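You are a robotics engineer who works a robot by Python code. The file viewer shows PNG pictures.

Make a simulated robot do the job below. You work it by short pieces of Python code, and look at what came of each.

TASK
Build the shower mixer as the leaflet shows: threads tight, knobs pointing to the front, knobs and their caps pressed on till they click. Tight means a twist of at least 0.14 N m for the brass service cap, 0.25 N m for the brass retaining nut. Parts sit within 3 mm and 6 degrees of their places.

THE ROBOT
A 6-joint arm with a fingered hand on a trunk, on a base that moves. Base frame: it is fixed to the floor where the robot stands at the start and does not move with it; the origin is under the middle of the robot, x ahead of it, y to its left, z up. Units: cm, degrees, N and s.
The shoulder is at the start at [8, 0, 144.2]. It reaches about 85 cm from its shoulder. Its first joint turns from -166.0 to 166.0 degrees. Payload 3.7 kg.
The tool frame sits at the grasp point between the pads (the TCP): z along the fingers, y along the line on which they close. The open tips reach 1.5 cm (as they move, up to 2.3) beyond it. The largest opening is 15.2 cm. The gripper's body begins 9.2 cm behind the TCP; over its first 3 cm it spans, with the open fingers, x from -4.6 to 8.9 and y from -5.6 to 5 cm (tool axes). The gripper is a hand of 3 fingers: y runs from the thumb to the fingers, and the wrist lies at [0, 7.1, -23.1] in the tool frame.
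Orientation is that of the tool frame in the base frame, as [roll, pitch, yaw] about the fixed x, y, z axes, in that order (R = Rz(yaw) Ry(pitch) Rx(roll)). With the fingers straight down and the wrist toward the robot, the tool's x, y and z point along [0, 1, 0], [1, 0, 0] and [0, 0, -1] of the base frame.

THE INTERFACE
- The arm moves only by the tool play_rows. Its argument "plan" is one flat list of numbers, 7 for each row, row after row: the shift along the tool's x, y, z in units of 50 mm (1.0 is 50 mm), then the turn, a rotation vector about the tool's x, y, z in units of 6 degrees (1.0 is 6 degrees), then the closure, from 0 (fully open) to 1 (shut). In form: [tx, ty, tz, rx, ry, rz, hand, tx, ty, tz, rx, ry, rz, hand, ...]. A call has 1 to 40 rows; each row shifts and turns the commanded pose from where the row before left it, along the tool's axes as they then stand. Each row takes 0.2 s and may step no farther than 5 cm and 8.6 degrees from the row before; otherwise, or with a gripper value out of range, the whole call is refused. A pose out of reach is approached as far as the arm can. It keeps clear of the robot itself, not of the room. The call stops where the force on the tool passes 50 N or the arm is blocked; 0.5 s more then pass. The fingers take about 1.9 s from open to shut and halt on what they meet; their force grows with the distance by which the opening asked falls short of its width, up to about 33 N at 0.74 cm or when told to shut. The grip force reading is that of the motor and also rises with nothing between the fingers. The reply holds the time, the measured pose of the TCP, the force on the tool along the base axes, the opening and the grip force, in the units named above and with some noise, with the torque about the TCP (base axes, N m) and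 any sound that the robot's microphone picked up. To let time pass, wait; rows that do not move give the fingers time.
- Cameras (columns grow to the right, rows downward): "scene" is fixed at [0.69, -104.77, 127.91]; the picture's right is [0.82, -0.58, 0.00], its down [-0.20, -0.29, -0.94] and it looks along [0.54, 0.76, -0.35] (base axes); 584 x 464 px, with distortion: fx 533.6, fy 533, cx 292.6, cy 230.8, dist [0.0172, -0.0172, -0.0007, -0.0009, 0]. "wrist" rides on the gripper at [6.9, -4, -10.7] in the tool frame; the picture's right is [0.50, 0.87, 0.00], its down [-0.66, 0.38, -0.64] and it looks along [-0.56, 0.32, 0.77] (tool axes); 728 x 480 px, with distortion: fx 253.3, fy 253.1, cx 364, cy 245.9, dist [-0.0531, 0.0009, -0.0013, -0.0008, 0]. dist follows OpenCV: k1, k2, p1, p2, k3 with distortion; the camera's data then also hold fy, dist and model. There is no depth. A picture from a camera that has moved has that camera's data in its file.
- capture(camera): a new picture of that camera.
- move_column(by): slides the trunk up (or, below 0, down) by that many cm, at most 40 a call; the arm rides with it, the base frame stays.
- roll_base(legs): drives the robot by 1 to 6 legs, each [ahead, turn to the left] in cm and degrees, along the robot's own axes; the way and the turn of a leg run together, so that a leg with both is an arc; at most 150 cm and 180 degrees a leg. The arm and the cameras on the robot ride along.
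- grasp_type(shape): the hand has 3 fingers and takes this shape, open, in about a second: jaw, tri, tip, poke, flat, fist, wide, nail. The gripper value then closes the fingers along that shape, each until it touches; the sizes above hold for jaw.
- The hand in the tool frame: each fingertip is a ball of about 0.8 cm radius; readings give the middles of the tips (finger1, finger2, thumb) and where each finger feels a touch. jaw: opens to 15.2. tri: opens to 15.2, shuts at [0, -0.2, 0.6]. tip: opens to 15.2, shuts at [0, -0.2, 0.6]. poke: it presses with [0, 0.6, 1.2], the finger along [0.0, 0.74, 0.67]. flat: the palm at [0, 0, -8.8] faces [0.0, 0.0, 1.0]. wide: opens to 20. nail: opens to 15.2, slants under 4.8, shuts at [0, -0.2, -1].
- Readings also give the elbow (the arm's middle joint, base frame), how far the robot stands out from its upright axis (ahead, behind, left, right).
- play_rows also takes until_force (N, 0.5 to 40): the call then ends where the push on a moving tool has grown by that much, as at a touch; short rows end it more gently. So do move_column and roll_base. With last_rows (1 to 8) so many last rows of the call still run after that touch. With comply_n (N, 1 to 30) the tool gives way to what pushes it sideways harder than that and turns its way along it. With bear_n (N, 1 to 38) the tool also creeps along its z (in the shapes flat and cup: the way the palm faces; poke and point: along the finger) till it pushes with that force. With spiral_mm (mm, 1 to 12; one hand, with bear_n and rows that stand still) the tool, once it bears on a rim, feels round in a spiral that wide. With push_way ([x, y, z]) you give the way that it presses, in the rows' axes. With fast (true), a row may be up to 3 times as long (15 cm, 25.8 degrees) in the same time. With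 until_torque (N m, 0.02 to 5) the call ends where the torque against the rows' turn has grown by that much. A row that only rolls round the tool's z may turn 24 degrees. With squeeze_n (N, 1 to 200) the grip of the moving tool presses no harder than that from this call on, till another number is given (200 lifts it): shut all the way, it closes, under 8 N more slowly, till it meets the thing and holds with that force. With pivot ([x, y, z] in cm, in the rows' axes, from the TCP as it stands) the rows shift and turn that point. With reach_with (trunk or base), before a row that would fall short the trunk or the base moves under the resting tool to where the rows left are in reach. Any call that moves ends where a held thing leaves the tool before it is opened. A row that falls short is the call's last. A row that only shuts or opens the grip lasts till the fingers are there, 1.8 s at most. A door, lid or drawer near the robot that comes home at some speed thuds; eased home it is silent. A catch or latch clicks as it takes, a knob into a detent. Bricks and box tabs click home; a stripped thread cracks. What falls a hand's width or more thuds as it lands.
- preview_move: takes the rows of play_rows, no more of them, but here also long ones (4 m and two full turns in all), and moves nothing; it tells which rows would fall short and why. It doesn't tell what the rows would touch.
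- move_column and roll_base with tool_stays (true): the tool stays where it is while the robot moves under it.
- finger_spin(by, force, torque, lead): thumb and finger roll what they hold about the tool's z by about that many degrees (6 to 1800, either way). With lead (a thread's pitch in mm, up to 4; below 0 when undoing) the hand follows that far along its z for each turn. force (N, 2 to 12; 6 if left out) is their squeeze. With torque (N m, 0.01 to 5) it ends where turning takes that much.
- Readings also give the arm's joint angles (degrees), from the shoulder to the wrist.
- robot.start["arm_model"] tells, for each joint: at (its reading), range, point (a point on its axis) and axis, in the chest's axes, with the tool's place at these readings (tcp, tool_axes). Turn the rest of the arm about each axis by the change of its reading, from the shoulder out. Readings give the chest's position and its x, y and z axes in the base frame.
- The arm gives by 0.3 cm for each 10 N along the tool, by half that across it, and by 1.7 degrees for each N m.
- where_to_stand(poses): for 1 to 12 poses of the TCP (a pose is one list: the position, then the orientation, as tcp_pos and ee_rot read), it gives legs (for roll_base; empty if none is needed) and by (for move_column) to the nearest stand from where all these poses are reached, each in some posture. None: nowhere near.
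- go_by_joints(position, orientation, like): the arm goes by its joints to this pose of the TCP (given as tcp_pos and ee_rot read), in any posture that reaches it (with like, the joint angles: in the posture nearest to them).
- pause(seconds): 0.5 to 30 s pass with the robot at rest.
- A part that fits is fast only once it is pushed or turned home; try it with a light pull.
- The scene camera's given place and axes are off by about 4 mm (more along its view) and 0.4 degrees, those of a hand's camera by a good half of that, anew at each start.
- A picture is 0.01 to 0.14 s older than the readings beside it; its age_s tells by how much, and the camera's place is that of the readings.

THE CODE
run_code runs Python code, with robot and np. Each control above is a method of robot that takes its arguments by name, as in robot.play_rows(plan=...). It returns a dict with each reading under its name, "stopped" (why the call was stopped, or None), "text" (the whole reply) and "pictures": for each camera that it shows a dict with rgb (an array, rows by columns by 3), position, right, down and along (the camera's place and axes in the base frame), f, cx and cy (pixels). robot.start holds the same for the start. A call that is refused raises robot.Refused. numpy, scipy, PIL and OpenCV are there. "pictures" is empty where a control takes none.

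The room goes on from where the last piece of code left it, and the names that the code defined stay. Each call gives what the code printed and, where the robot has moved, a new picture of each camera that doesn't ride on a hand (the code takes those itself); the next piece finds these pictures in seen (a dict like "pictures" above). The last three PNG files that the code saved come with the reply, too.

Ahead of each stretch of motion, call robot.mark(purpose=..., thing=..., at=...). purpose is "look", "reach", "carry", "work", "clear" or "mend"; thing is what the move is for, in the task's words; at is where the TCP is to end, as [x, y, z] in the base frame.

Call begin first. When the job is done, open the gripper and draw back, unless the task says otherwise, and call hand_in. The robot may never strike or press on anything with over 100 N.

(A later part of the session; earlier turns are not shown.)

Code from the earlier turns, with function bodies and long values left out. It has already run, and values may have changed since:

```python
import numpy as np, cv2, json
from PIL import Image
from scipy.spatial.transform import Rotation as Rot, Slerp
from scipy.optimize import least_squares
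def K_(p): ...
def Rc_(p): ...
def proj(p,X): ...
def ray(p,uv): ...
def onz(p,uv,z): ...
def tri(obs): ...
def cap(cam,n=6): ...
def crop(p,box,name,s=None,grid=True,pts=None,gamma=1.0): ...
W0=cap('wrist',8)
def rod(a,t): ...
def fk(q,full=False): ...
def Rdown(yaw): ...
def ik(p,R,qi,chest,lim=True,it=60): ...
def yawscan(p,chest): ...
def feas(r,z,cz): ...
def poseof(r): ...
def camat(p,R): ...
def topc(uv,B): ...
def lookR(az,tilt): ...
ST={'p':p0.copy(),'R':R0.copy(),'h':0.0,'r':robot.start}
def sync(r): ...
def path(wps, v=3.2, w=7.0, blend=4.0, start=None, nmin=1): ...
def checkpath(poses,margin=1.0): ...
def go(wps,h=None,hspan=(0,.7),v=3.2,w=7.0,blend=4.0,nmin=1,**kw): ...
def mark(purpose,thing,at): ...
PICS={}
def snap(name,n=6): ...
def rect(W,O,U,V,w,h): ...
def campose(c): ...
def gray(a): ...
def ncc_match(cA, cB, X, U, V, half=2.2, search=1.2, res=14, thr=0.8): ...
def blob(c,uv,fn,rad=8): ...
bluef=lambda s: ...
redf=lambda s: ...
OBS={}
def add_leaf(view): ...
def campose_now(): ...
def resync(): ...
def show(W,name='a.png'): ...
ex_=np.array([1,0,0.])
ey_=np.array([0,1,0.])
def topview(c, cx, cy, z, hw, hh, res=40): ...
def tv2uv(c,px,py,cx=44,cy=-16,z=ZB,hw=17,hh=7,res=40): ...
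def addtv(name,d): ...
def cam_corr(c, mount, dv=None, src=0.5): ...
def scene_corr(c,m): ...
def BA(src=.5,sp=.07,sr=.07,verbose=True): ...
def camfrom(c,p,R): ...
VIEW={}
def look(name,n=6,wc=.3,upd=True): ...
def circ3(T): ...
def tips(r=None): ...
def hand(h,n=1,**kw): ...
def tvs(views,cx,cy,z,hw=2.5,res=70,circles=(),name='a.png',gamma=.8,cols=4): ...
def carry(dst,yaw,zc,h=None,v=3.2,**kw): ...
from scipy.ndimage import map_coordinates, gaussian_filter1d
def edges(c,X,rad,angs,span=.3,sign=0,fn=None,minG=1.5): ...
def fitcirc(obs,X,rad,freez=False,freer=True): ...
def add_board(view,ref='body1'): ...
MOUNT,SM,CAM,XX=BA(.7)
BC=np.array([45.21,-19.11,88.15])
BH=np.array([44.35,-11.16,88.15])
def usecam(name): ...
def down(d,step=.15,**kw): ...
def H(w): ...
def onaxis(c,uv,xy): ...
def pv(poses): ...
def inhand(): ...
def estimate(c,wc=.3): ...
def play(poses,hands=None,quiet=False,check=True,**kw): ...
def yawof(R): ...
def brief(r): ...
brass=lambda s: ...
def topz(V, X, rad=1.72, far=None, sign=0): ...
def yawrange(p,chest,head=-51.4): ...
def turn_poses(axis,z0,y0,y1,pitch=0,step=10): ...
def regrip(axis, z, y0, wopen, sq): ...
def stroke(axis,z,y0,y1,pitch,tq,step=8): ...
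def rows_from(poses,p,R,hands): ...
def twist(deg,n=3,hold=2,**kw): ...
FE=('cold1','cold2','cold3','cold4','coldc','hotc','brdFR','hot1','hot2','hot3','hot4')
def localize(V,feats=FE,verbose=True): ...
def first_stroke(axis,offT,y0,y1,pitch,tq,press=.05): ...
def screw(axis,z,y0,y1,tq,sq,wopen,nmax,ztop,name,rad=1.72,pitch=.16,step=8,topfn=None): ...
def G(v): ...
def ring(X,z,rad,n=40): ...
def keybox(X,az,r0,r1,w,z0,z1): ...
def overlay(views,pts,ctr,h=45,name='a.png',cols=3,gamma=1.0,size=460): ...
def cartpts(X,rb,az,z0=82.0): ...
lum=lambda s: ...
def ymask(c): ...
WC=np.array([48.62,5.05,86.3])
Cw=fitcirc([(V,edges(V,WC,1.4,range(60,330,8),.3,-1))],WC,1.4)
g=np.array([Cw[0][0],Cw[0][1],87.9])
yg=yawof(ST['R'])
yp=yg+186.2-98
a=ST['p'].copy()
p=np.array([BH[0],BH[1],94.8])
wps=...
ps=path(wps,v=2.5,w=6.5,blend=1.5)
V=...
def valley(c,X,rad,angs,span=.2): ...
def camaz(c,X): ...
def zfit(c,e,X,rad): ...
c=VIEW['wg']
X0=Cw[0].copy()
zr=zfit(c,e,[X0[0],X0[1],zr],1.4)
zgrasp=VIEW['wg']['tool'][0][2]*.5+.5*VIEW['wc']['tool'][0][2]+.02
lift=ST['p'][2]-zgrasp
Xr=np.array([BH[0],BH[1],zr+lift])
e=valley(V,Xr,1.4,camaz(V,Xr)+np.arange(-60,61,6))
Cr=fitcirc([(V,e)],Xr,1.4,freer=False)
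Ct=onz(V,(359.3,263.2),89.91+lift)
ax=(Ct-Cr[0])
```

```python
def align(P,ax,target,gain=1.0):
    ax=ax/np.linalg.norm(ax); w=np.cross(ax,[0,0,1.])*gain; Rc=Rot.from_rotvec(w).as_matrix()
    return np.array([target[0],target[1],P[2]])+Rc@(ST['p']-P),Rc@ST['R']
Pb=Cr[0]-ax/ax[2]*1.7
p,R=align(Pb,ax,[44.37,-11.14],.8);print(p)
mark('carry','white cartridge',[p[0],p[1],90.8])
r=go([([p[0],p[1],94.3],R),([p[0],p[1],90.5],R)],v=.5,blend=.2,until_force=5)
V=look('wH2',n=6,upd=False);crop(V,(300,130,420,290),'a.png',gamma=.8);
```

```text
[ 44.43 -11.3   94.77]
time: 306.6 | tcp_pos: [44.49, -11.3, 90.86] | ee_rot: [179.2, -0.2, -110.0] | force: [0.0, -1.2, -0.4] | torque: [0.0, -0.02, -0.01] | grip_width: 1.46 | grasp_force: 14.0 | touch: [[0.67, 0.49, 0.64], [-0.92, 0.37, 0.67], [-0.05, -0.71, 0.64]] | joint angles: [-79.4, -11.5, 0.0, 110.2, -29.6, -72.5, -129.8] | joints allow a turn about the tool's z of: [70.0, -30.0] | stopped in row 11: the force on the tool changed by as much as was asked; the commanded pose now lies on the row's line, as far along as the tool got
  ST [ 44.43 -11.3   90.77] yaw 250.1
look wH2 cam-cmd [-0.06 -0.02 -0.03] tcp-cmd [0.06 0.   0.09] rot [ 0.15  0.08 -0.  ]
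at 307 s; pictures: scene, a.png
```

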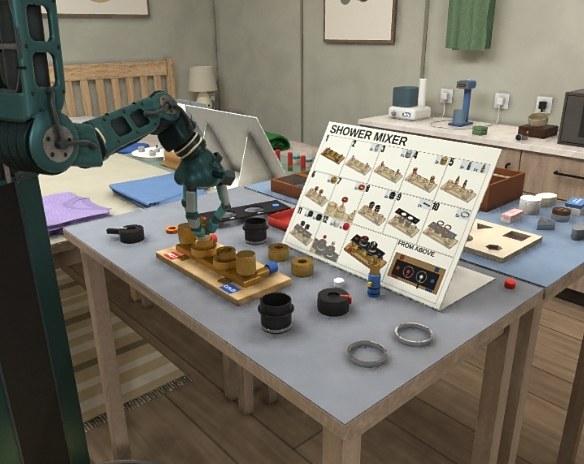

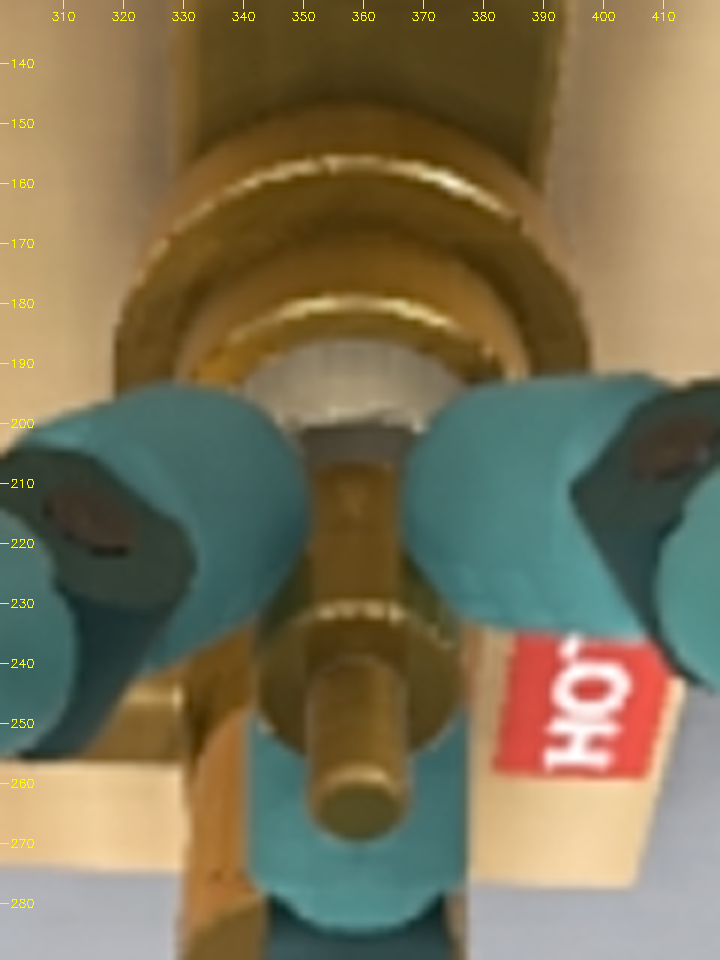

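```python
LX=np.array([XX[n] for n in XX if n[0]=='L']);cL=LX.mean(0);nL=np.linalg.svd(LX-cL)[2][2];nL*=-np.sign(nL[0]);print(cL,nL)
for z in(82,87,91,97): print(z,(np.array([63.35,-41.75,z])-cL)@nL)
mark('clear','white cartridge',ST['p']+[0,0,4.5])
hand(H(4.4),quiet=True)
V=look('wH3',n=6);crop(V,(300,130,420,290),'b.png',gamma=.8)
BU=np.array([63.35,-41.75,86.3]);p=np.array([BU[0],BU[1],92.6])
ps=path([(ST['p']+[0,0,5.2],ST['R']),([54,-27,95],Rdown(215)),(p,Rdown(188))],blend=2.0);print(checkpath(ps));pv(ps)
mark('reach','blue cartridge',p)
r=play(ps)
V=look('bh',n=8);crop(V,(300,120,430,260),'a.png')
```

```text
[ 72.19 -28.11  94.  ] [-0.87 -0.1   0.48]
82 3.298101984881168
87 5.704909364803635
91 7.630355268741609
97 10.51852412464857
look wH3 cam-cmd [-0.07 -0.02 -0.06] tcp-cmd [ 0.05 -0.01  0.06] rot [ 0.17  0.08 -0.01]
(np.float64(27.5), (2, array([ -76.,  -10.,  119.,  -28.,  -82., -136.])))
preview: every row is in reach
time: 311.4 | tcp_pos: [63.31, -41.83, 92.82] | ee_rot: [-179.9, 0.4, -171.9] | force: [-0.5, 0.7, 0.3] | torque: [0.0, 0.0, -0.03] | grip_width: 4.42 | grasp_force: 0.0 | joint angles: [-32.7, 31.7, 0.0, 55.6, -37.2, -70.6, -109.5] | joints allow a turn about the tool's z of: [30.0, -50.0]
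  ST [ 63.35 -41.75  92.6 ] yaw 188.0
look bh cam-cmd [-0.01 -0.04 -0.01] tcp-cmd [-0.04 -0.08  0.22] rot [ 0.04 -0.3   0.16]
at 311 s; pictures: scene, b.png, a.png
```

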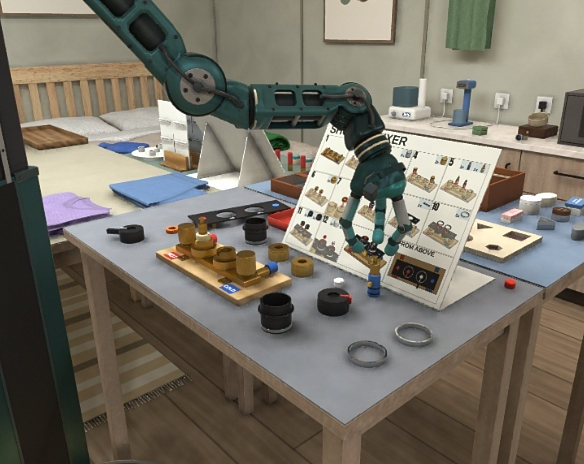

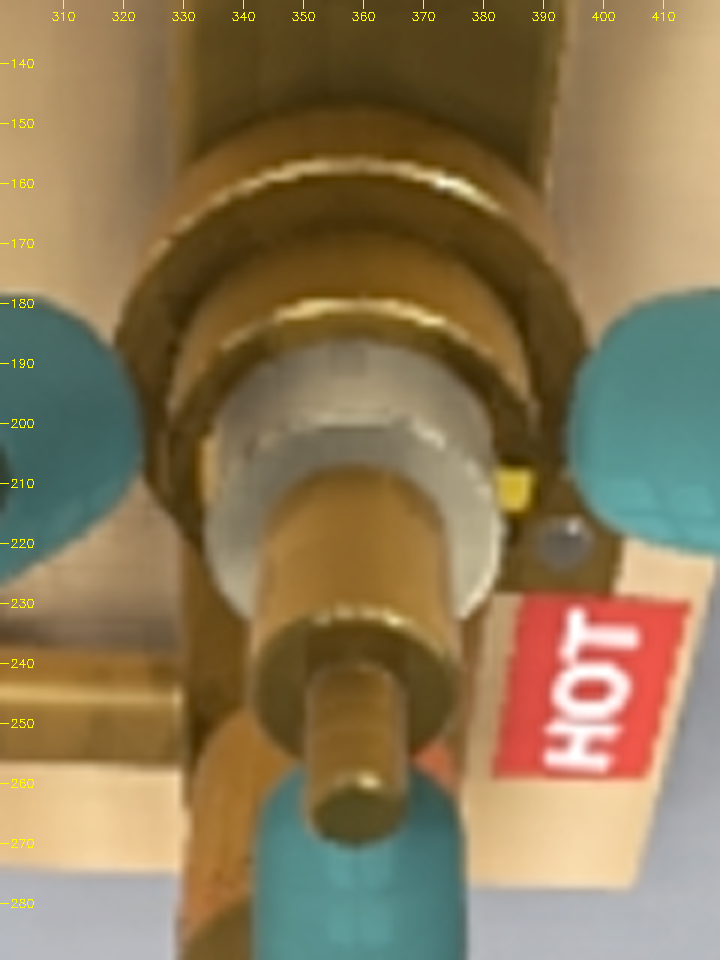

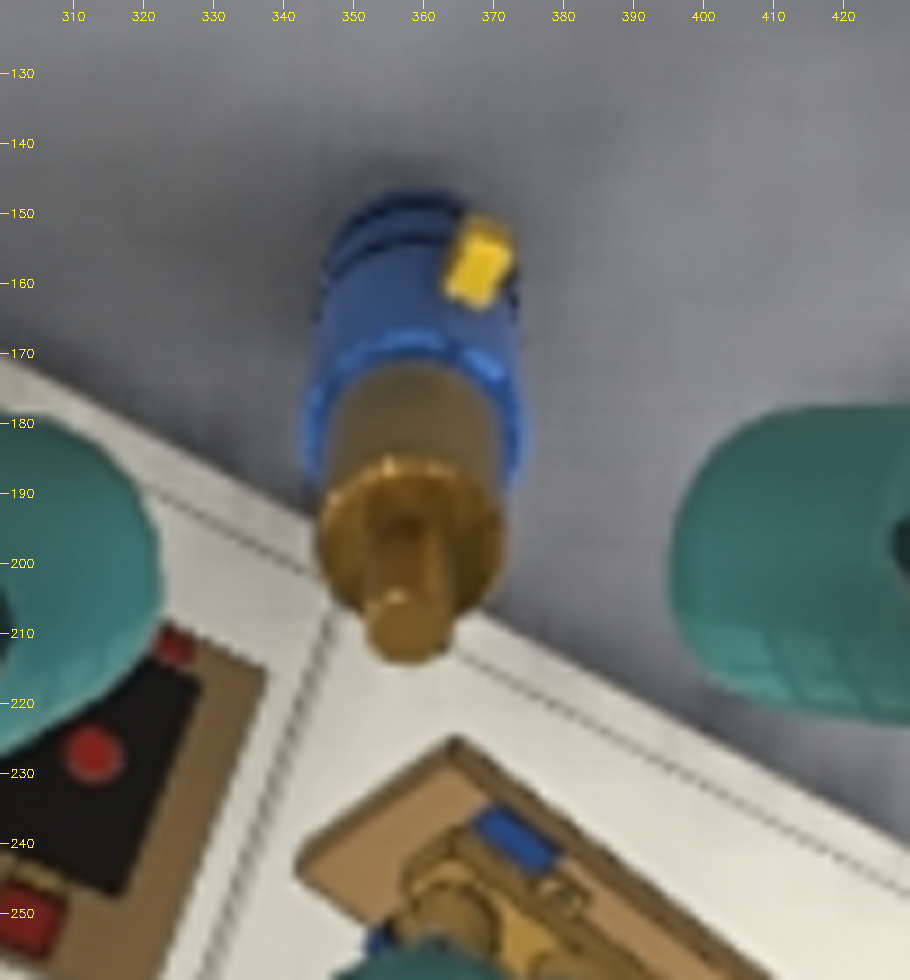

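```python
Cb=fitcirc([(V,edges(V,BU,1.13,range(100,345,6),.3,-1,fn=bluef))],BU,1.15);print(Cb)
print(onz(V,(357.8,209.3),89.91),onz(V,(358.2,197.3),88.47))
def keyaz(V,C,zt,uv0,rad=9):
    u=blob(V,uv0,lambda s:np.minimum(s[...,0],s[...,1]*1.2)-s[...,2]*.3+0*s[...,0],rad)
    k=onz(V,u,zt)-C; return np.degrees(np.arctan2(k[1],k[0]))%360,np.linalg.norm(k[:2]),u
print(keyaz(V,Cb[0],85.12,(368,158)))
tvs([V],Cb[0][0],Cb[0][1],85.12,res=140,circles=[(Cb[0][0],Cb[0][1],1.15),(Cb[0][0],Cb[0][1],1.8)],name='b.png')
g=np.array([Cb[0][0],Cb[0][1],87.9])
mark('reach','blue cartridge',g)
r=go([(g,Rdown(188))],v=1.5,h=H(3.2))
V=look('bg',n=8);crop(V,(310,150,420,290),'a.png')
Cb=fitcirc([(V,edges(V,Cb[0],1.15,range(110,335,6),.25,-1,fn=bluef))],Cb[0],1.15);print(Cb,ST['p'])
```

```text
(array([ 63.56, -41.7 ,  86.3 ]), 1.176, 0.021)
[ 63.58 -41.68  89.91] [ 63.57 -41.68  88.47]
(np.float64(191.07464933432288), np.float64(1.4795815248206186), array([368.03, 157.66]))
time: 312.8 | tcp_pos: [63.63, -41.78, 88.07] | ee_rot: [-179.6, -0.1, -172.3] | force: [0.0, 0.9, 0.6] | torque: [0.0, -0.02, -0.02] | grip_width: 3.27 | grasp_force: 0.0 | joint angles: [-33.2, 37.9, 0.0, 33.1, -42.8, -58.8, -97.2] | joints allow a turn about the tool's z of: [10.0, -50.0]
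  ST [ 63.56 -41.7   87.9 ] yaw 188.0
look bg cam-cmd [-0.02  0.04  0.08] tcp-cmd [ 0.07 -0.08  0.17] rot [-0.24 -0.02 -0.07]
(array([ 63.47, -41.65,  86.3 ]), 1.142, 0.014) [ 63.56 -41.7   87.97]
at 313 s; pictures: scene, b.png, a.png
```

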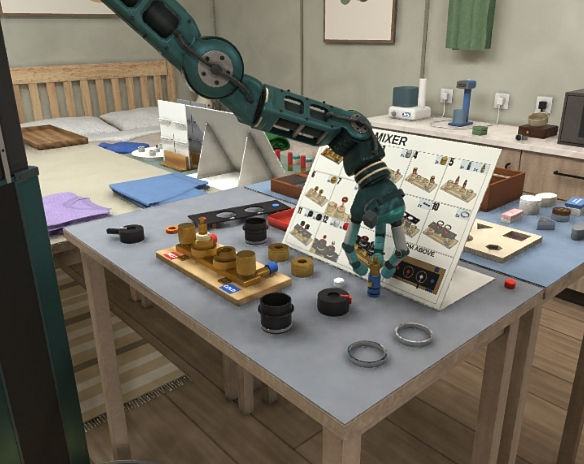

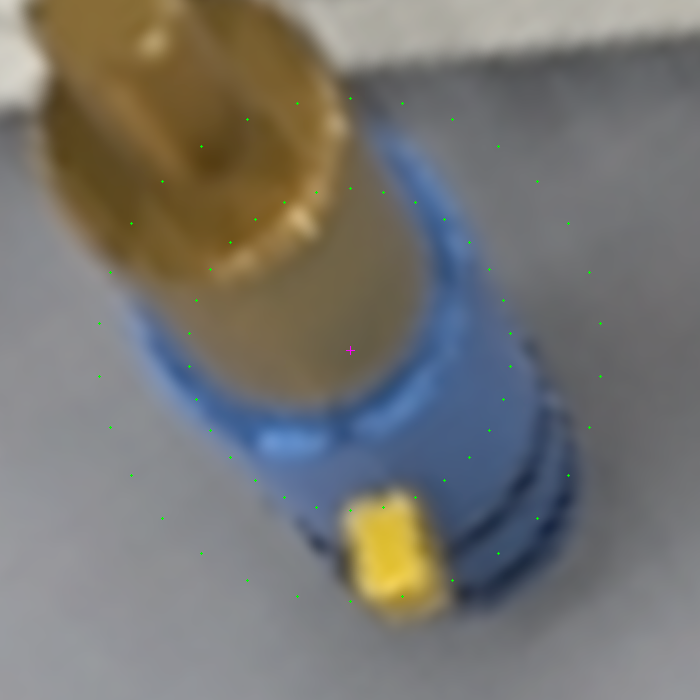

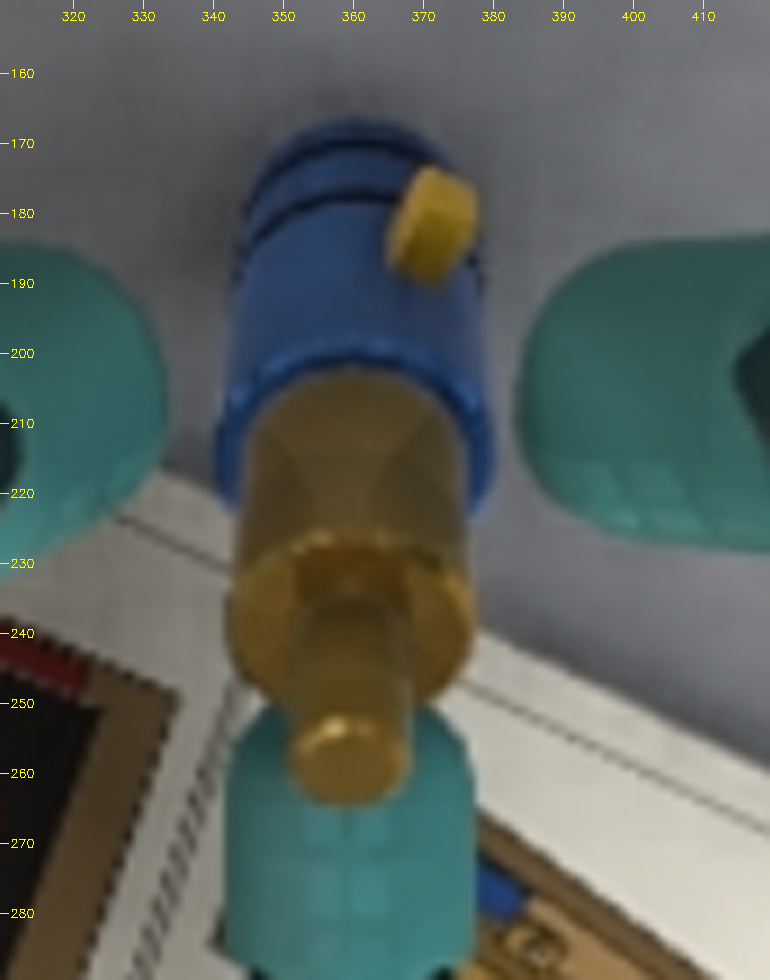

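```python
g=np.array([Cb[0][0]+.01,Cb[0][1]-.01,87.95])
r=play([(g,ST['R'])]*2,[ST['h'],1],squeeze_n=14,check=False);tips()
Vc=look('bc',n=6);crop(Vc,(310,150,420,290),'b.png')
a=ST['p'].copy();yp=yawof(ST['R'])+186.2-190.5
p=np.array([BC[0],BC[1],94.6])
wps=[(a+[0,0,3.0],ST['R']),([51.5,-22,94.7],Rdown(yp+1)),(p,Rdown(yp))]
ps=path(wps,v=2.8,blend=2);print(len(ps),checkpath(ps))
if pv(ps) and checkpath(ps)[0]>0:
    mark('carry','blue cartridge',p)
    r=play(ps);tips()
    V=look('bC',n=10);crop(V,(300,130,420,290),'a.png',gamma=.8);d=localize(V)
```

```text
time: 314.3 | tcp_pos: [63.44, -41.62, 87.93] | ee_rot: [-179.6, -0.1, -172.3] | force: [0.6, -0.3, 0.1] | torque: [0.01, 0.01, -0.05] | grip_width: 1.39 | grasp_force: 13.9 | touch: [[0.73, 0.46, 0.43], [-0.73, 0.55, 0.59], [-0.11, -0.77, 0.6]] | joint angles: [-33.2, 37.6, 0.0, 33.3, -42.8, -58.8, -97.3] | joints allow a turn about the tool's z of: [10.0, -50.0]
  ST [ 63.48 -41.66  87.95] yaw 187.9
tips [[1.36, 0.76, 0.49], [-1.41, 0.8, 0.57], [-0.08, -1.3, 0.66]] centre [-0.03  0.2 ] dia 1.4
look bc cam-cmd [ 0.01 -0.15 -0.12] tcp-cmd [-0.04  0.04 -0.02] rot [-0.06  0.04 -0.1 ]
14 (np.float64(4.5), (13, array([ -67.,   -3.,  109.,  -42., -110.,  -92.])))
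preview: every row is in reach
time: 317.6 | tcp_pos: [45.32, -19.07, 94.83] | ee_rot: [179.8, -0.2, -176.4] | force: [0.0, 0.3, -0.8] | torque: [-0.02, 0.02, -0.02] | grip_width: 1.4 | grasp_force: 14.3 | touch: [[0.69, 0.52, 0.45], [-0.81, 0.57, 0.53], [-0.15, -0.7, 0.58]] | joint angles: [-67.0, -2.2, 0.0, 109.7, -42.1, -111.1, -92.6] | joints allow a turn about the tool's z of: [0.0, -80.0]
  ST [ 45.21 -19.11  94.6 ] yaw 183.5
tips [[1.36, 0.76, 0.49], [-1.38, 0.79, 0.5], [-0.08, -1.3, 0.66]] centre [-0.02  0.19] dia 1.38
look bC cam-cmd [0.05 0.03 0.17] tcp-cmd [0.11 0.04 0.23] rot [0.12 0.05 0.04]
localize [('cold2', array([-0.01, -0.07])), ('cold3', array([-0.02, -0.08])), ('cold4', array([-0.  , -0.04])), ('coldc', array([-0.03, -0.07])), ('hotc', array([-0.02,  0.1 ])), ('hot1', array([-0.02,  0.14])), ('hot2', array([ 0.04, -0.04])), ('hot3', array([-0.02,  0.11])), ('hot4', array([-0.03,  0.14]))]
at 318 s; pictures: scene, b.png, a.png
```

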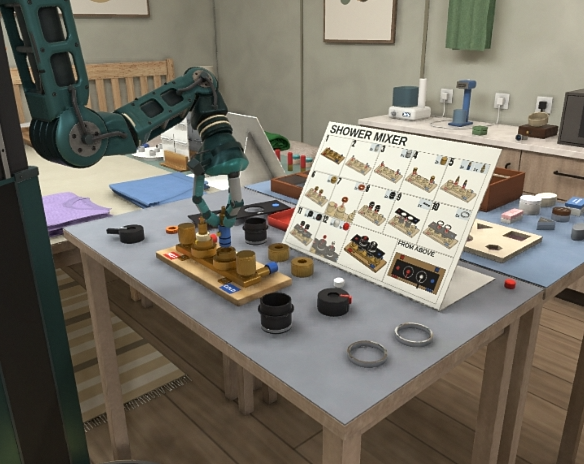

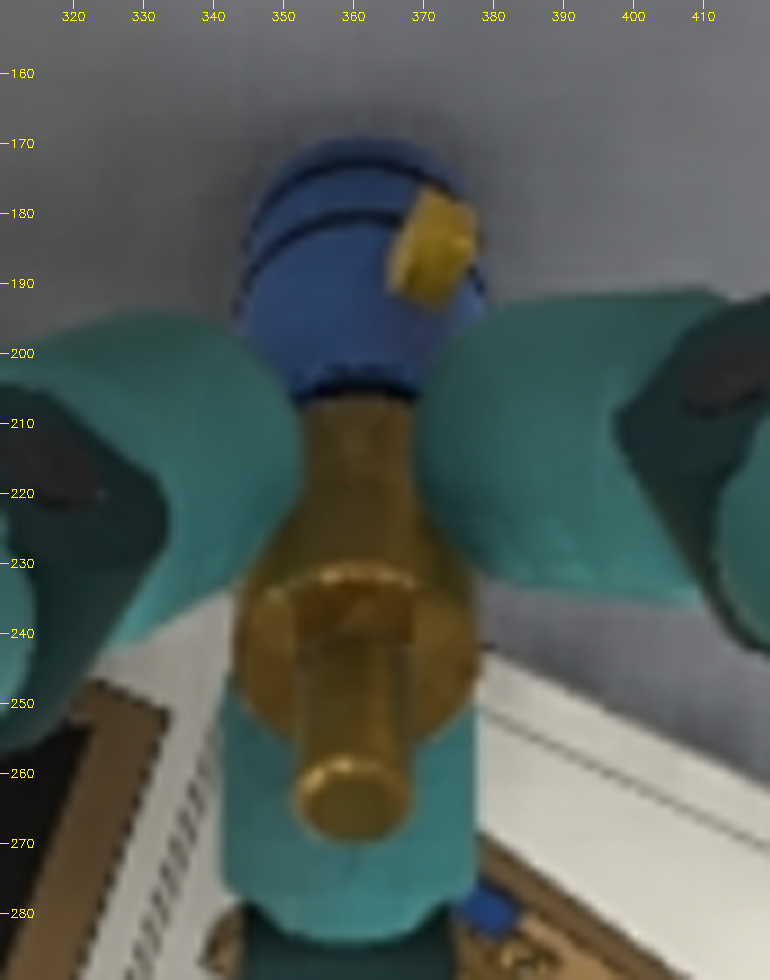

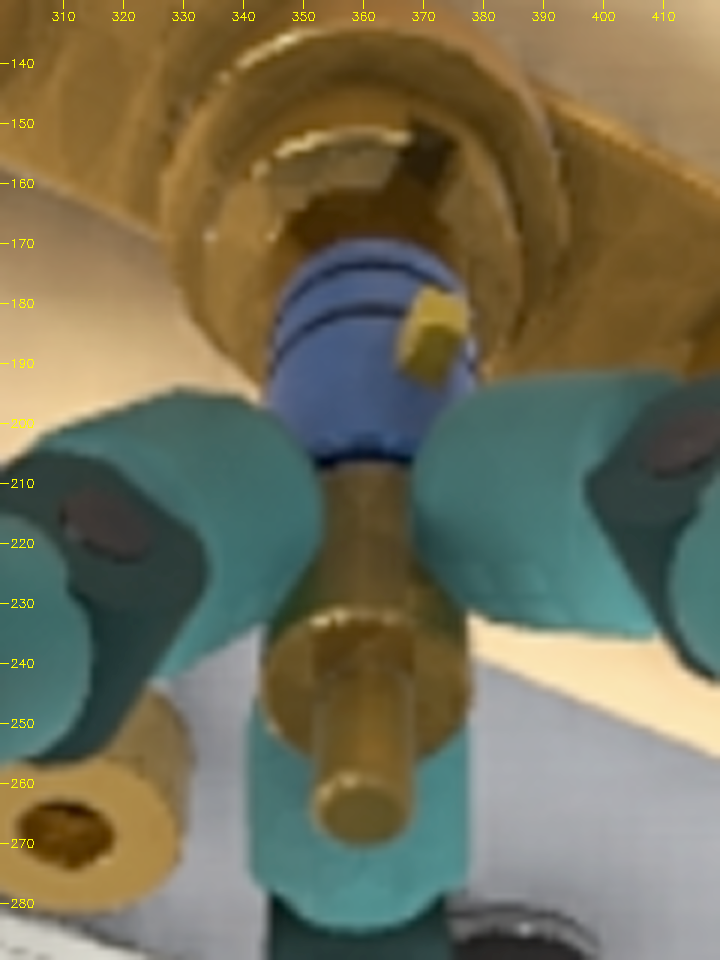

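```python
def add_board(view):
    k=0; c=G(view)
    for n in FE:
        if view in OBS[n]: continue
        X=onz(CAM['body1'],OBS[n]['body1'],XX[n][2])
        m=ncc_match(CAM['body1'],c,X,ex_,ey_,half=1.3 if n[-1]=='c' else .6,search=.5,res=30,thr=.9)
        if m is not None: OBS[n][view]=m[0];k+=1
    return k
for v in('f1H','f2C','k1C','k1C4','k1C6','k2H2','wH3','bC','k2g','k1h','bh'):
    print(v,add_board(v),end=' ');add_leaf(v)
M_old=MOUNT.copy()
MOUNT,SM,CAM,XX=BA(.72,sp=.06,sr=.06)
for n in XX:
    if n[0]!='L': print(n,XX[n])
```

```text
f1H 3 f1H 0
f2C 5 f2C 4
k1C 6 k1C 5
k1C4 10 k1C4 3
k1C6 10 k1C6 1
k2H2 5 k2H2 0
wH3 4 wH3 0
bC 9 bC 13
k2g 1 k2g 0
k1h 6 k1h 8
bh 2 bh 1
cost 120.0 n 262 mount [ 0.    0.24  0.37 -0.24  0.14 -0.2 ] sd [0.03 0.03 0.1  0.04 0.06 0.05] scene [-0.53 -0.21  0.19  0.18  0.38 -0.23]
   bC [-0.03 -0.05  0.03  0.04  0.07 -0.01] rms 0.2 22
   base1 [ 0.02 -0.02 -0.03 -0.01  0.03 -0.02] rms 0.1 6
   bh [-0.05  0.03  0.02  0.02  0.03 -0.  ] rms 0.17 3
   body1 [-0.03  0.06  0.01  0.01 -0.04 -0.02] rms 0.15 15
   cv2g [-0.01  0.05  0.01  0.   -0.    0.  ] rms 0.04 2
   cv2h [-0.   -0.   -0.05 -0.06 -0.04 -0.04] rms 0.26 9
   cvC [ 0.02 -0.05 -0.06 -0.03  0.02  0.03] rms 0.14 9
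   cvH [ 0.    0.02  0.01  0.   -0.   -0.  ] rms 0.03 1
   f1H [-0.04 -0.03 -0.01 -0.    0.    0.  ] rms 0.14 3
   f2C [-0.    0.02 -0.02 -0.   -0.01  0.04] rms 0.13 9
   k1C [ 0.02  0.01 -0.04  0.    0.02  0.07] rms 0.21 11
   k1C4 [ 0.02  0.    0.04  0.04  0.   -0.04] rms 0.24 13
   k1C6 [-0.07  0.01 -0.02  0.    0.02  0.01] rms 0.2 11
   k1h [ 0.06 -0.06  0.03 -0.03 -0.06  0.01] rms 0.17 14
   k2H2 [ 0.07 -0.01 -0.03  0.   -0.01 -0.01] rms 0.28 5
   k2g [ 0.01 -0.01 -0.   -0.   -0.   -0.  ] rms 0.01 1
   leaf [ 0.03 -0.    0.06 -0.02 -0.02  0.01] rms 0.16 32
   start [-0.01  0.01  0.01  0.    0.   -0.03] rms 0.24 12
   wH3 [-0.    0.01  0.03  0.01  0.   -0.  ] rms 0.3 4
cv1 [ 41.67 -53.94  84.54]
cv2 [ 40.38 -58.24  84.53]
pblue [76.3   9.9  83.76]
cold1 [ 43.09 -24.06  83.46]
cold2 [ 43.44 -27.66  83.45]
cold3 [ 40.95 -27.93  83.42]
cold4 [ 40.56 -24.34  83.44]
coldc [ 42.01 -25.97  83.47]
brdFR [ 40.98 -30.59  83.29]
hotc [39.77 -5.11 83.49]
redcap [ 86.46 -54.68  82.99]
hot1 [40.79 -3.21 83.47]
hot2 [41.11 -6.85 83.78]
hot3 [38.73 -7.02 83.4 ]
hot4 [38.34 -3.45 83.46]
at 318 s; pictures: none, as the robot has not moved
```

```python
for v in list(VIEW): VIEW[v]=CAM[v] if v in CAM else camfrom(PICS[v],*VIEW[v]['tool'])
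for nm,X,rad,vs in(('BC',BC,1.21,('body1','cvC','k1C','f2C')),('BH',BH,1.42,('body1','cvC','cvH','k2H'))):
    X=X-[0,0,.14]; ob=[(G(v),edges(G(v),X,rad,list(range(-150,165,8)),.2,1)) for v in vs]
    print(nm,fitcirc(ob,X,rad,True))
V=usecam('bC');print(ST['p'])
c=VIEW['bg'];Cb=fitcirc([(c,edges(c,[63.47,-41.65,86.16],1.15,range(110,335,6),.25,-1,fn=bluef))],[63.47,-41.65,86.16],1.15);X0=Cb[0];print(Cb)
zt=onaxis(c,(359.5,258.6),X0)[0]
e=valley(c,[X0[0],X0[1],83.66],1.15,camaz(c,X0)+np.arange(0,70,5));zr=zfit(c,e,[X0[0],X0[1],83.66],1.15);print(zt,zr,fitcirc([(c,e)],[X0[0],X0[1],zr],1.15,freer=False))
lift=ST['p'][2]-(VIEW['bc']['tool'][0][2]*.5+.5*(VIEW['bg']['tool'][0][2]-.02))
Xr=np.array([45.3,-19.0,zr+lift]);e=valley(V,Xr,1.15,camaz(V,Xr)+np.arange(0,70,5),.25);e2=valley(V,Xr-[0,0,1.12],1.15,camaz(V,Xr)+np.arange(-50,55,5),.2)
Cr=fitcirc([(V,e)],Xr,1.15,freer=False);print(Cr,fitcirc([(V,e2)],Xr-[0,0,1.12],1.15,freer=False))
Ct=onz(V,(359.8,264),zt+lift);print(Ct);ax=Ct-Cr[0];print('tilt',np.degrees(ax[:2]/ax[2]))
a=tvs([V],Cr[0][0],Cr[0][1],84.98+lift,res=140,circles=[(Cr[0][0],Cr[0][1],1.15),(Cr[0][0],Cr[0][1],1.8)],name=None)
b=tvs([V],BC[0],BC[1],88.01,res=140,circles=[(BC[0],BC[1],1.21),(BC[0],BC[1],1.87)],name=None)
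Image.fromarray(np.hstack([a,b])).save('a.png')
```

```text
BC (array([ 45.25, -19.09,  88.06]), 1.194, 0.021)
BH (array([ 44.4 , -11.14,  88.07]), 1.423, 0.032)
[ 45.25 -19.12  94.81]
(array([ 63.53, -41.65,  86.16]), 1.146, 0.016)
89.84011105508466 83.77103634623715 (array([ 63.55, -41.66,  83.77]), 1.15, 0.003)
(array([ 45.37, -18.88,  90.67]), 1.15, 0.005) (array([ 45.36, -18.85,  89.55]), 1.15, 0.009)
[ 45.46 -18.91  96.73]
tilt [ 0.84 -0.35]
at 318 s; pictures: a.png
```

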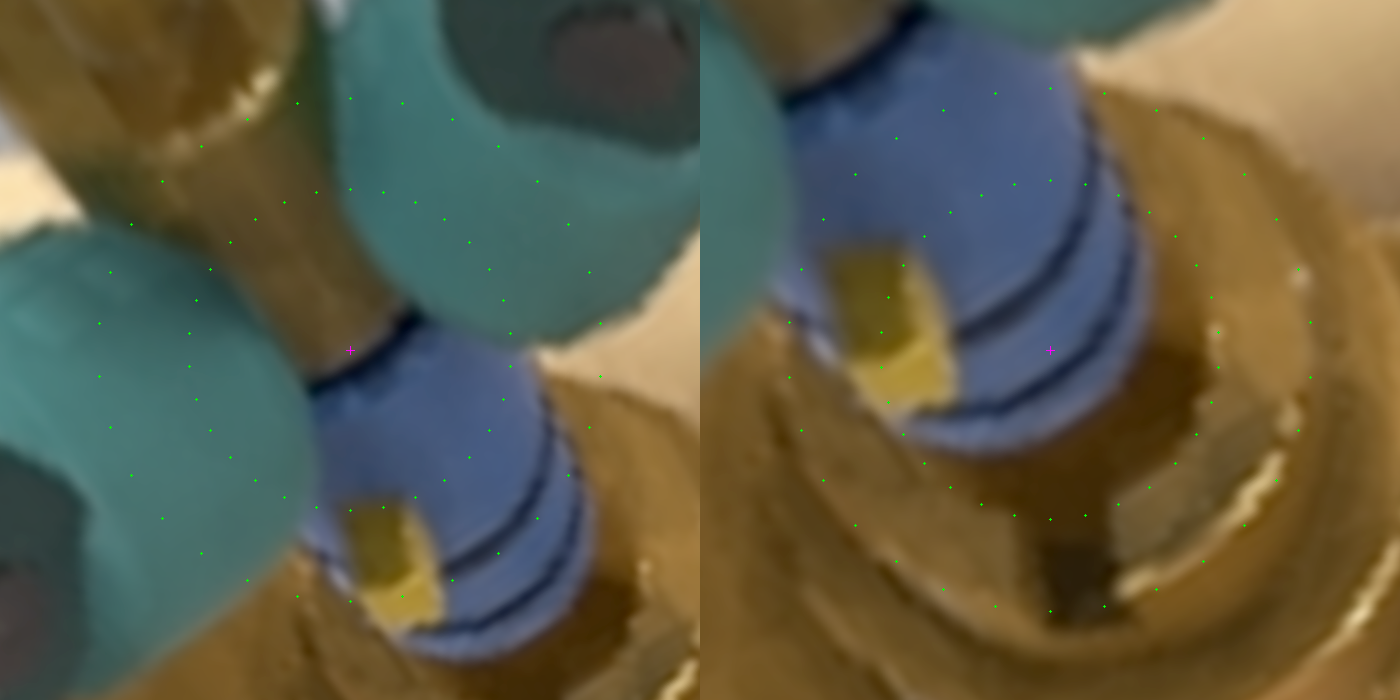

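```python
BC=np.array([45.25,-19.09,88.06]);BH=np.array([44.40,-11.14,88.07]);PC=np.array([45.94,-25.53,86.5]);PH=np.array([43.65,-4.70,86.5]);ZT=81.97
Pb=Cr[0]-ax/ax[2]*1.7
p,R=align(Pb,ax,[45.24,-19.1],.8)
Rz=Rot.from_euler('z',-1.5,degrees=True).as_matrix();R=Rz@R;c0=np.array([45.24,-19.1,p[2]]);p=c0+Rz@(p-c0);print(p)
mark('carry','blue cartridge',[p[0],p[1],90.9])
r=go([([p[0],p[1],94.4],R),([p[0],p[1],90.55],R)],v=.5,blend=.2,until_force=5)
V=look('bC2',n=6,upd=False);crop(V,(300,130,420,290),'a.png',gamma=.8);
N1=np.array([58.7,-25.3,84.3]);N2=np.array([58.9,-16.5,84.3])
o=[tvs(['body1','bC','k1h','cvC'],*N1,name=None,hw=3.2,res=54),tvs(['body1','cvC','wH','k1C'],*N2,name=None,hw=3.2,res=54)]
Image.fromarray(np.vstack(o)).save('b.png')
```

```text
[ 45.07 -19.32  94.81]
time: 320.4 | tcp_pos: [45.17, -19.2, 90.82] | ee_rot: [-179.7, 0.4, -177.7] | force: [-0.1, 0.7, 1.2] | torque: [-0.01, 0.05, -0.04] | grip_width: 1.4 | grasp_force: 13.6 | touch: [[0.7, 0.55, 0.5], [-0.82, 0.72, 0.47], [-0.11, -0.73, 0.53]] | joint angles: [-67.3, -3.2, 0.0, 101.8, -40.6, -105.0, -85.1] | joints allow a turn about the tool's z of: [10.0, -80.0] | stopped in row 11: the force on the tool changed by as much as was asked; the commanded pose now lies on the row's line, as far along as the tool got
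  ST [ 45.07 -19.32  90.73] yaw 182.1
look bC2 cam-cmd [-0.08  0.18 -0.03] tcp-cmd [0.1  0.12 0.09] rot [-0.09  0.12  0.16]
at 320 s; pictures: scene, a.png, b.png
```

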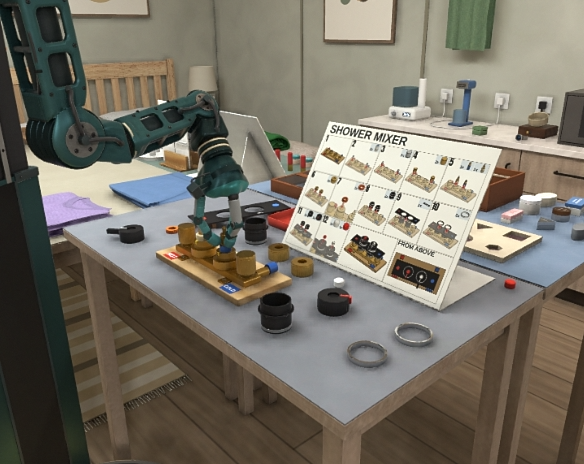

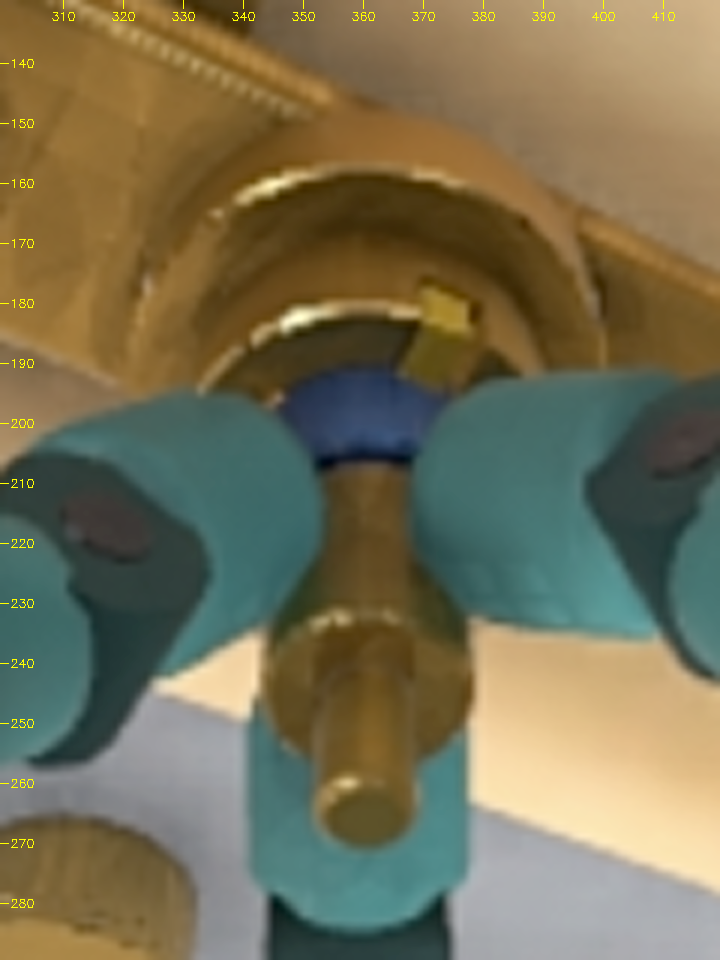

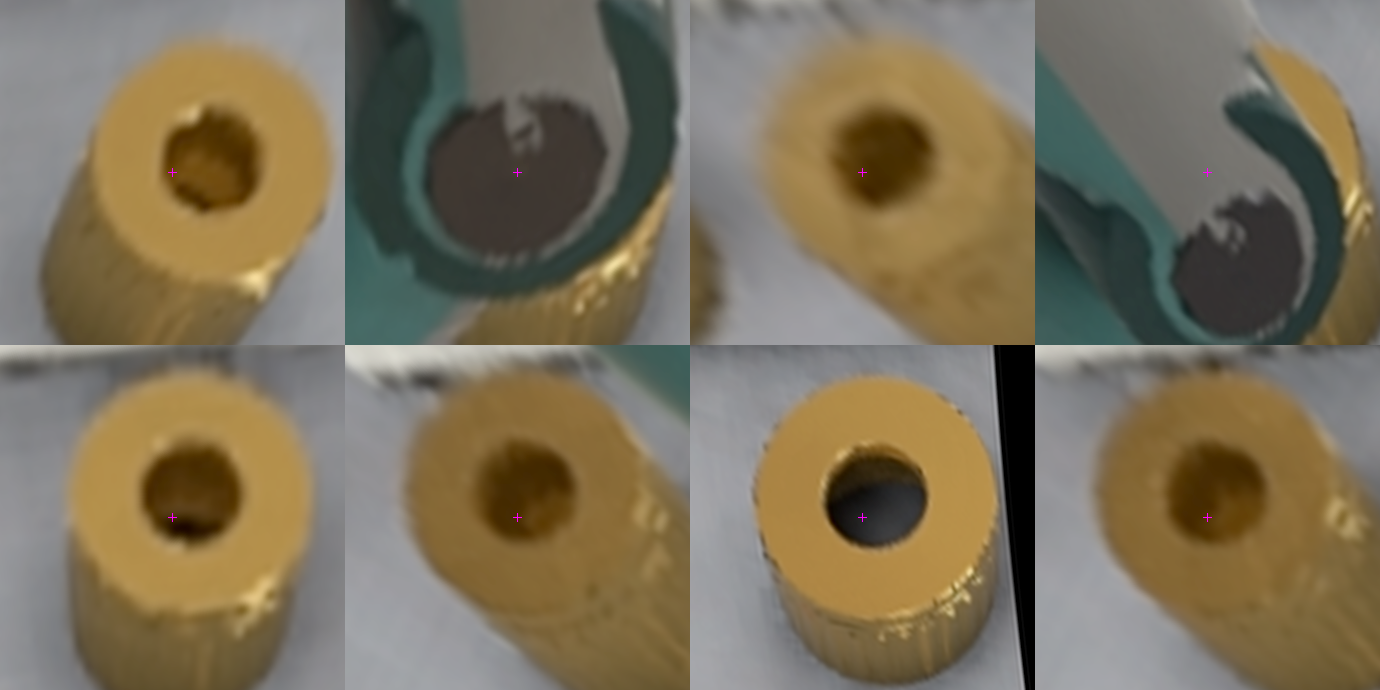

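```python
for nm,X,vs in(('N1',[58.9,-25.85,84.5],('body1','k1h','cv2h')),('N2',[59.25,-16.75,84.5],('body1','cvC','wH','k1C'))):
    ob=[(G(v),edges(G(v),X,.95,range(0,360,10),.35,1)) for v in vs]; globals()[nm]=fitcirc(ob,np.array(X),.95,True)[0];print(nm,fitcirc(ob,np.array(X),.95,True))
T=camfrom(W0,np.zeros(3),np.eye(3))
e1=np.array([np.cos(np.radians(30)),np.sin(np.radians(30)),0]);n1=np.array([e1[1],-e1[0],0])
def fpt(uv,offs=1.05):
    d=ray(T,uv);o=T['position'];t=(offs-o@n1)/(d@n1);P=o+t*d;return round(P@e1,2),round(P[2],2)
R2=lambda x,y:(727-x/2,479-y/2)
print('open15',fpt(R2(320,517)),fpt(R2(367,650),.9))
print('7.4',fpt(R2(374,515)),fpt(R2(503,602),.9))
print('5.1',fpt(R2(414,510)),fpt(R2(541,584),.9),'knuckle edge',fpt(R2(345,520)),fpt(R2(400,549)),fpt(R2(338,490)))
print('3.2',fpt(R2(460,505)),fpt(R2(586,571),.9))
print('1.4',fpt(R2(513,490)),fpt(R2(629,550),.9))
```

```text
Traceback (most recent call last):
  File "code22", line 22, in fitcirc
    s=least_squares(f,[X[0],X[1],rad,X[2]],loss='soft_l1',f_scale=.02); C,r_=un(s.x)
  File "code22", line 21, in f
    C,r_=un(x); return np.concatenate([np.linalg.norm((np.atleast_2d(onz(c,uv,C[2]))-C)[:,:2],axis=1)-r_ for c,uv in obs]+[[1e-4*(x[2]-rad),1e-4*(x[3]-X[2])]])
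                                                                     ~~~^^^^^^^^^^^
  File "code2", line 22, in onz
    d=np.atleast_2d(ray(p,uv)); o=np.array(p['position']); r=o+d*((z-o[2])/d[:,2])[:,None]
                    ~~~^^^^^^
  File "code2", line 18, in ray
    n=cv2.undistortPointsIter(uv,K_(p),np.array(p['dist'],float),None,None,(3,100,1e-9)).reshape(-1,2)
      ~~~~~~~~~~~~~~~~~~~~~~~^^^^^^^^^^^^^^^^^^^^^^^^^^^^^^^^^^^^^^^^^^^^^^^^^^^^^^^^^^^
cv2.error: OpenCV(4.12.0) /io/opencv/modules/calib3d/src/undistort.dispatch.cpp:347: error: (-215:Assertion failed) CV_IS_MAT(_src) && CV_IS_MAT(_dst) && (_src->rows == 1 || _src->cols == 1) && (_dst->rows == 1 || _dst->cols == 1) && _src->cols + _src->rows - 1 == _dst->rows + _dst->cols - 1 && (CV_MAT_TYPE(_src->type) == CV_32FC2 || CV_MAT_TYPE(_src->type) == CV_64FC2) && (CV_MAT_TYPE(_dst->type) == CV_32FC2 || CV_MAT_TYPE(_dst->type) == CV_64FC2) in function 'cvUndistortPointsInternal'
at 320 s; pictures: none, as the robot has not moved
```

```python
for nm,X,vs in(('N1',[58.9,-25.85,84.5],('body1','k1h')),('N2',[59.25,-16.75,84.5],('body1','cvC','wH','k1C'))):
    ob=[(G(v),edges(G(v),X,.95,range(0,360,10),.35,1)) for v in vs]; ob=[o for o in ob if len(o[1])>3]
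    C=fitcirc(ob,np.array(X),.95,True); globals()[nm]=C[0];print(nm,C)
T=camfrom(W0,np.zeros(3),np.eye(3))
e1=np.array([np.cos(np.radians(30)),np.sin(np.radians(30)),0]);n1=np.array([e1[1],-e1[0],0])
def fpt(uv,offs=1.05):
    d=ray(T,uv);o=T['position'];t=(offs-o@n1)/(d@n1);P=o+t*d;return round(float(P@e1),2),round(float(P[2]),2)
R2=lambda x,y:(727-x/2,479-y/2)
print('open15',fpt(R2(320,517)),fpt(R2(367,650),.9))
print('7.4',fpt(R2(374,515)),fpt(R2(503,602),.9))
print('5.1',fpt(R2(414,510)),fpt(R2(541,584),.9),'knuckle edge',fpt(R2(345,520)),fpt(R2(400,549)),fpt(R2(338,490)))
print('3.2',fpt(R2(460,505)),fpt(R2(586,571),.9))
print('1.4',fpt(R2(513,490)),fpt(R2(629,550),.9))
```

```text
N1 (array([ 58.72, -25.94,  84.49]), 0.876, 0.024)
N2 (array([ 59.16, -16.83,  84.49]), 0.893, 0.021)
open15 (6.88, -5.16) (8.1, -1.71)
7.4 (6.37, -4.84) (5.79, -1.27)
5.1 (5.93, -4.64) (5.02, -1.28) knuckle edge (6.69, -4.95) (6.43, -4.0) (6.49, -5.47)
3.2 (5.39, -4.38) (4.15, -1.01)
1.4 (4.63, -4.25) (3.18, -1.04)
at 320 s; pictures: none, as the robot has not moved
```

```python
ST['p']=ST['p']+[0,.1,0]
mark('clear','blue cartridge',ST['p']+[0,0,4.5])
hand(H(3.4),quiet=True)
g=np.array([N1[0],N1[1],84.55])
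ps=path([(ST['p']+[0,0,4.8],Rdown(190)),([51,-22,95.6],Rdown(215)),([g[0]-.3,g[1],92.],Rdown(248)),(g,Rdown(248))],blend=1.8);print(checkpath(ps));pv(ps)
n=len(ps);hs=[ST['h']+(H(6.2)-ST['h'])*np.clip((i/n-.2)/.4,0,1) for i in range(n)]
mark('reach','brass retaining nut',g)
r=play(ps,hs)
V=look('n1g',n=5);crop(V,(280,140,440,300),'a.png',gamma=.8)
print(fitcirc([(V,edges(V,N1,.92,range(0,360,10),.3,1))],N1,.92),fitcirc([(V,edges(V,N1,2.25,range(0,360,10),.3,-1,fn=brass))],N1,2.25),ST['p'])
```

```text
(np.float64(8.0), (1, array([ -67.,   -4.,  110.,  -42., -107.,  -94.])))
preview: every row is in reach
time: 325.1 | tcp_pos: [58.56, -26.0, 84.54] | ee_rot: [179.9, 0.1, -111.9] | force: [0.4, 0.6, -0.1] | torque: [-0.01, 0.02, 0.01] | grip_width: 6.24 | grasp_force: 0.1 | joint angles: [-45.4, 9.6, 0.0, 72.8, -14.4, -44.4, -157.5] | joints allow a turn about the tool's z of: [110.0, 0.0]
  ST [ 58.72 -25.94  84.55] yaw 248.0
look n1g cam-cmd [-0.04 -0.07 -0.04] tcp-cmd [-0.16 -0.06 -0.01] rot [0.09 0.03 0.08]
(array([ 58.72, -25.96,  84.49]), 0.862, 0.022) (array([ 58.71, -25.92,  84.49]), 2.24, 0.01) [ 58.67 -25.98  84.53]
at 325 s; pictures: scene, a.png
```

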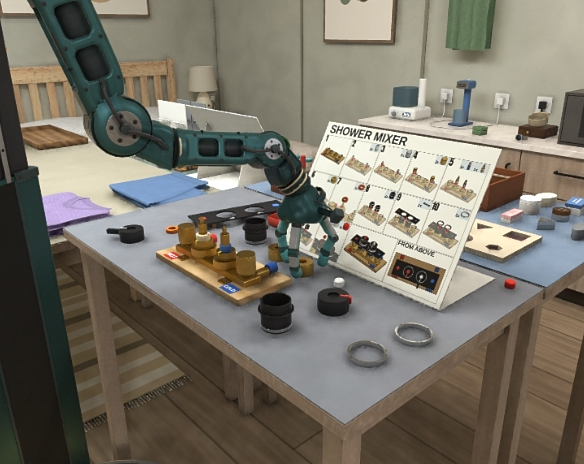

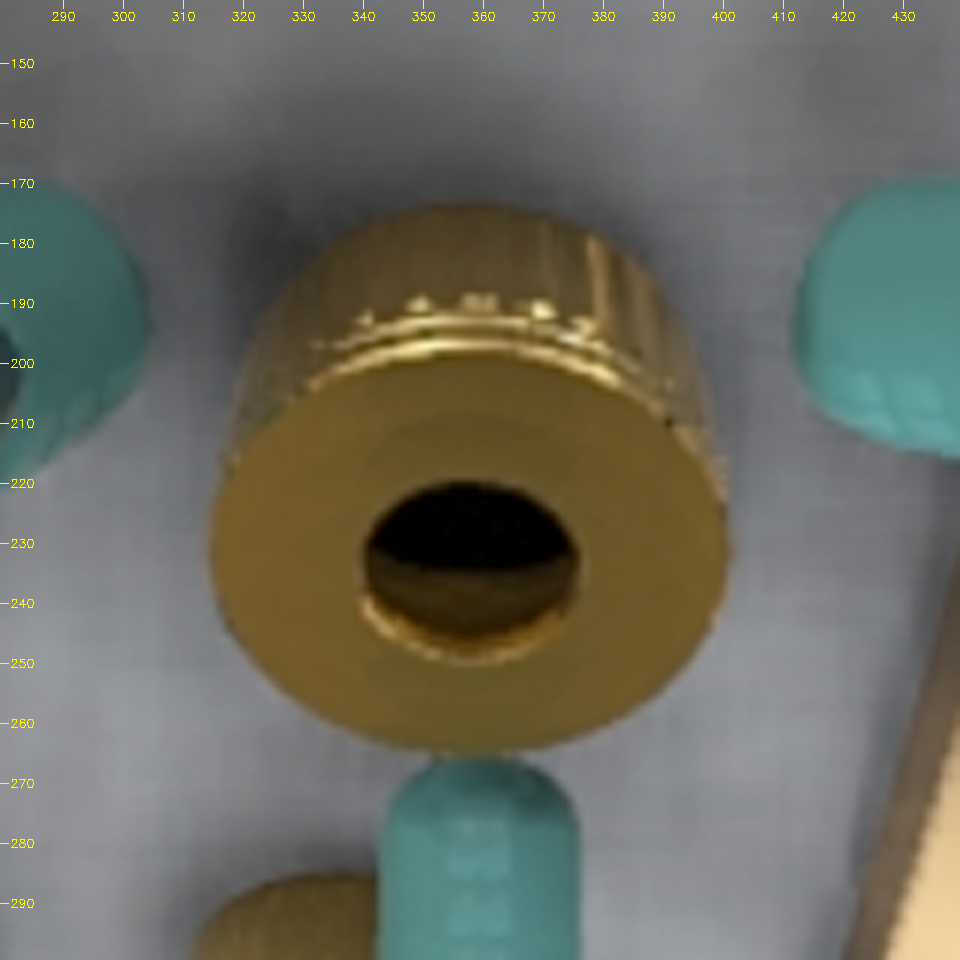

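```python
r=hand(1,squeeze_n=14);tips()
V=look('n1c',n=4)
o1=fitcirc([(V,edges(V,N1,2.25,camaz(V,N1)+np.r_[np.arange(100,261,8)],.3,-1,fn=brass))],N1,2.24,freer=False)[0]-ST['p'];print(o1,inhand())
offT=ST['R'].T@((o1+inhand())/2*[1,1,0]); zg=ST['p'][2]
R=Rdown(260);p=np.array([BC[0],BC[1],96.0])-R@offT
mark('carry','brass retaining nut',p)
r=go([(ST['p']+[-.5,0,7],ST['R']),([52,-22,96.8],Rdown(254)),(p+[0,0,.6],R),(p,R)],blend=2);tips()
V=look('n1C');crop(V,(280,120,440,300),'a.png',gamma=.8);d=localize(V)
```

```text
time: 326.4 | tcp_pos: [58.69, -25.9, 84.6] | ee_rot: [-180.0, 0.1, -111.9] | force: [1.1, 0.1, 0.1] | mean force: [-0.25, 0.1, -0.01] | torque: [0.02, -0.03, 0.02] | grip_width: 3.98 | grasp_force: 13.7 | touch: [[1.99, 1.2, 0.66], [-1.97, 1.01, 0.57], [0.12, -2.15, 0.62]] | joint angles: [-45.4, 9.4, 0.0, 72.9, -14.4, -44.4, -157.4] | joints allow a turn about the tool's z of: [110.0, 0.0]
  ST [ 58.67 -25.98  84.53] yaw 248.1
tips [[2.44, 1.4, 0.67], [-2.46, 1.35, 0.6], [0.01, -2.79, 0.61]] centre [0.   0.01] dia 4.01
look n1c cam-cmd [-0.1  -0.12  0.02] tcp-cmd [0.02 0.08 0.07] rot [-0.    0.    0.04]
[-0.03  0.05 -0.06] [-0.06  0.02  0.  ]
time: 328.8 | tcp_pos: [45.39, -18.97, 95.97] | ee_rot: [179.9, -0.1, -100.2] | force: [0.3, -0.2, 0.2] | torque: [0.01, 0.02, 0.0] | grip_width: 4.06 | grasp_force: 14.4 | touch: [[1.91, 1.22, 0.51], [-2.02, 1.02, 0.59], [0.06, -2.24, 0.51]] | joint angles: [-56.8, -14.3, 0.0, 123.8, -10.5, -70.9, -164.6] | joints allow a turn about the tool's z of: [80.0, 0.0]
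  ST [ 45.3  -19.11  96.  ] yaw 260.0
tips [[2.38, 1.38, 0.51], [-2.43, 1.41, 0.63], [0.05, -2.74, 0.6]] centre [-0.03  0.03] dia 3.93
look n1C cam-cmd [ 0.08  0.06 -0.18] tcp-cmd [ 0.09  0.14 -0.03] rot [-0.01  0.1  -0.08]
localize [('cold2', array([-0.03, -0.03])), ('cold3', array([-0.07, -0.06])), ('cold4', array([-0.07, -0.  ])), ('coldc', array([-0.04, -0.04]))]
at 329 s; pictures: scene, a.png
```

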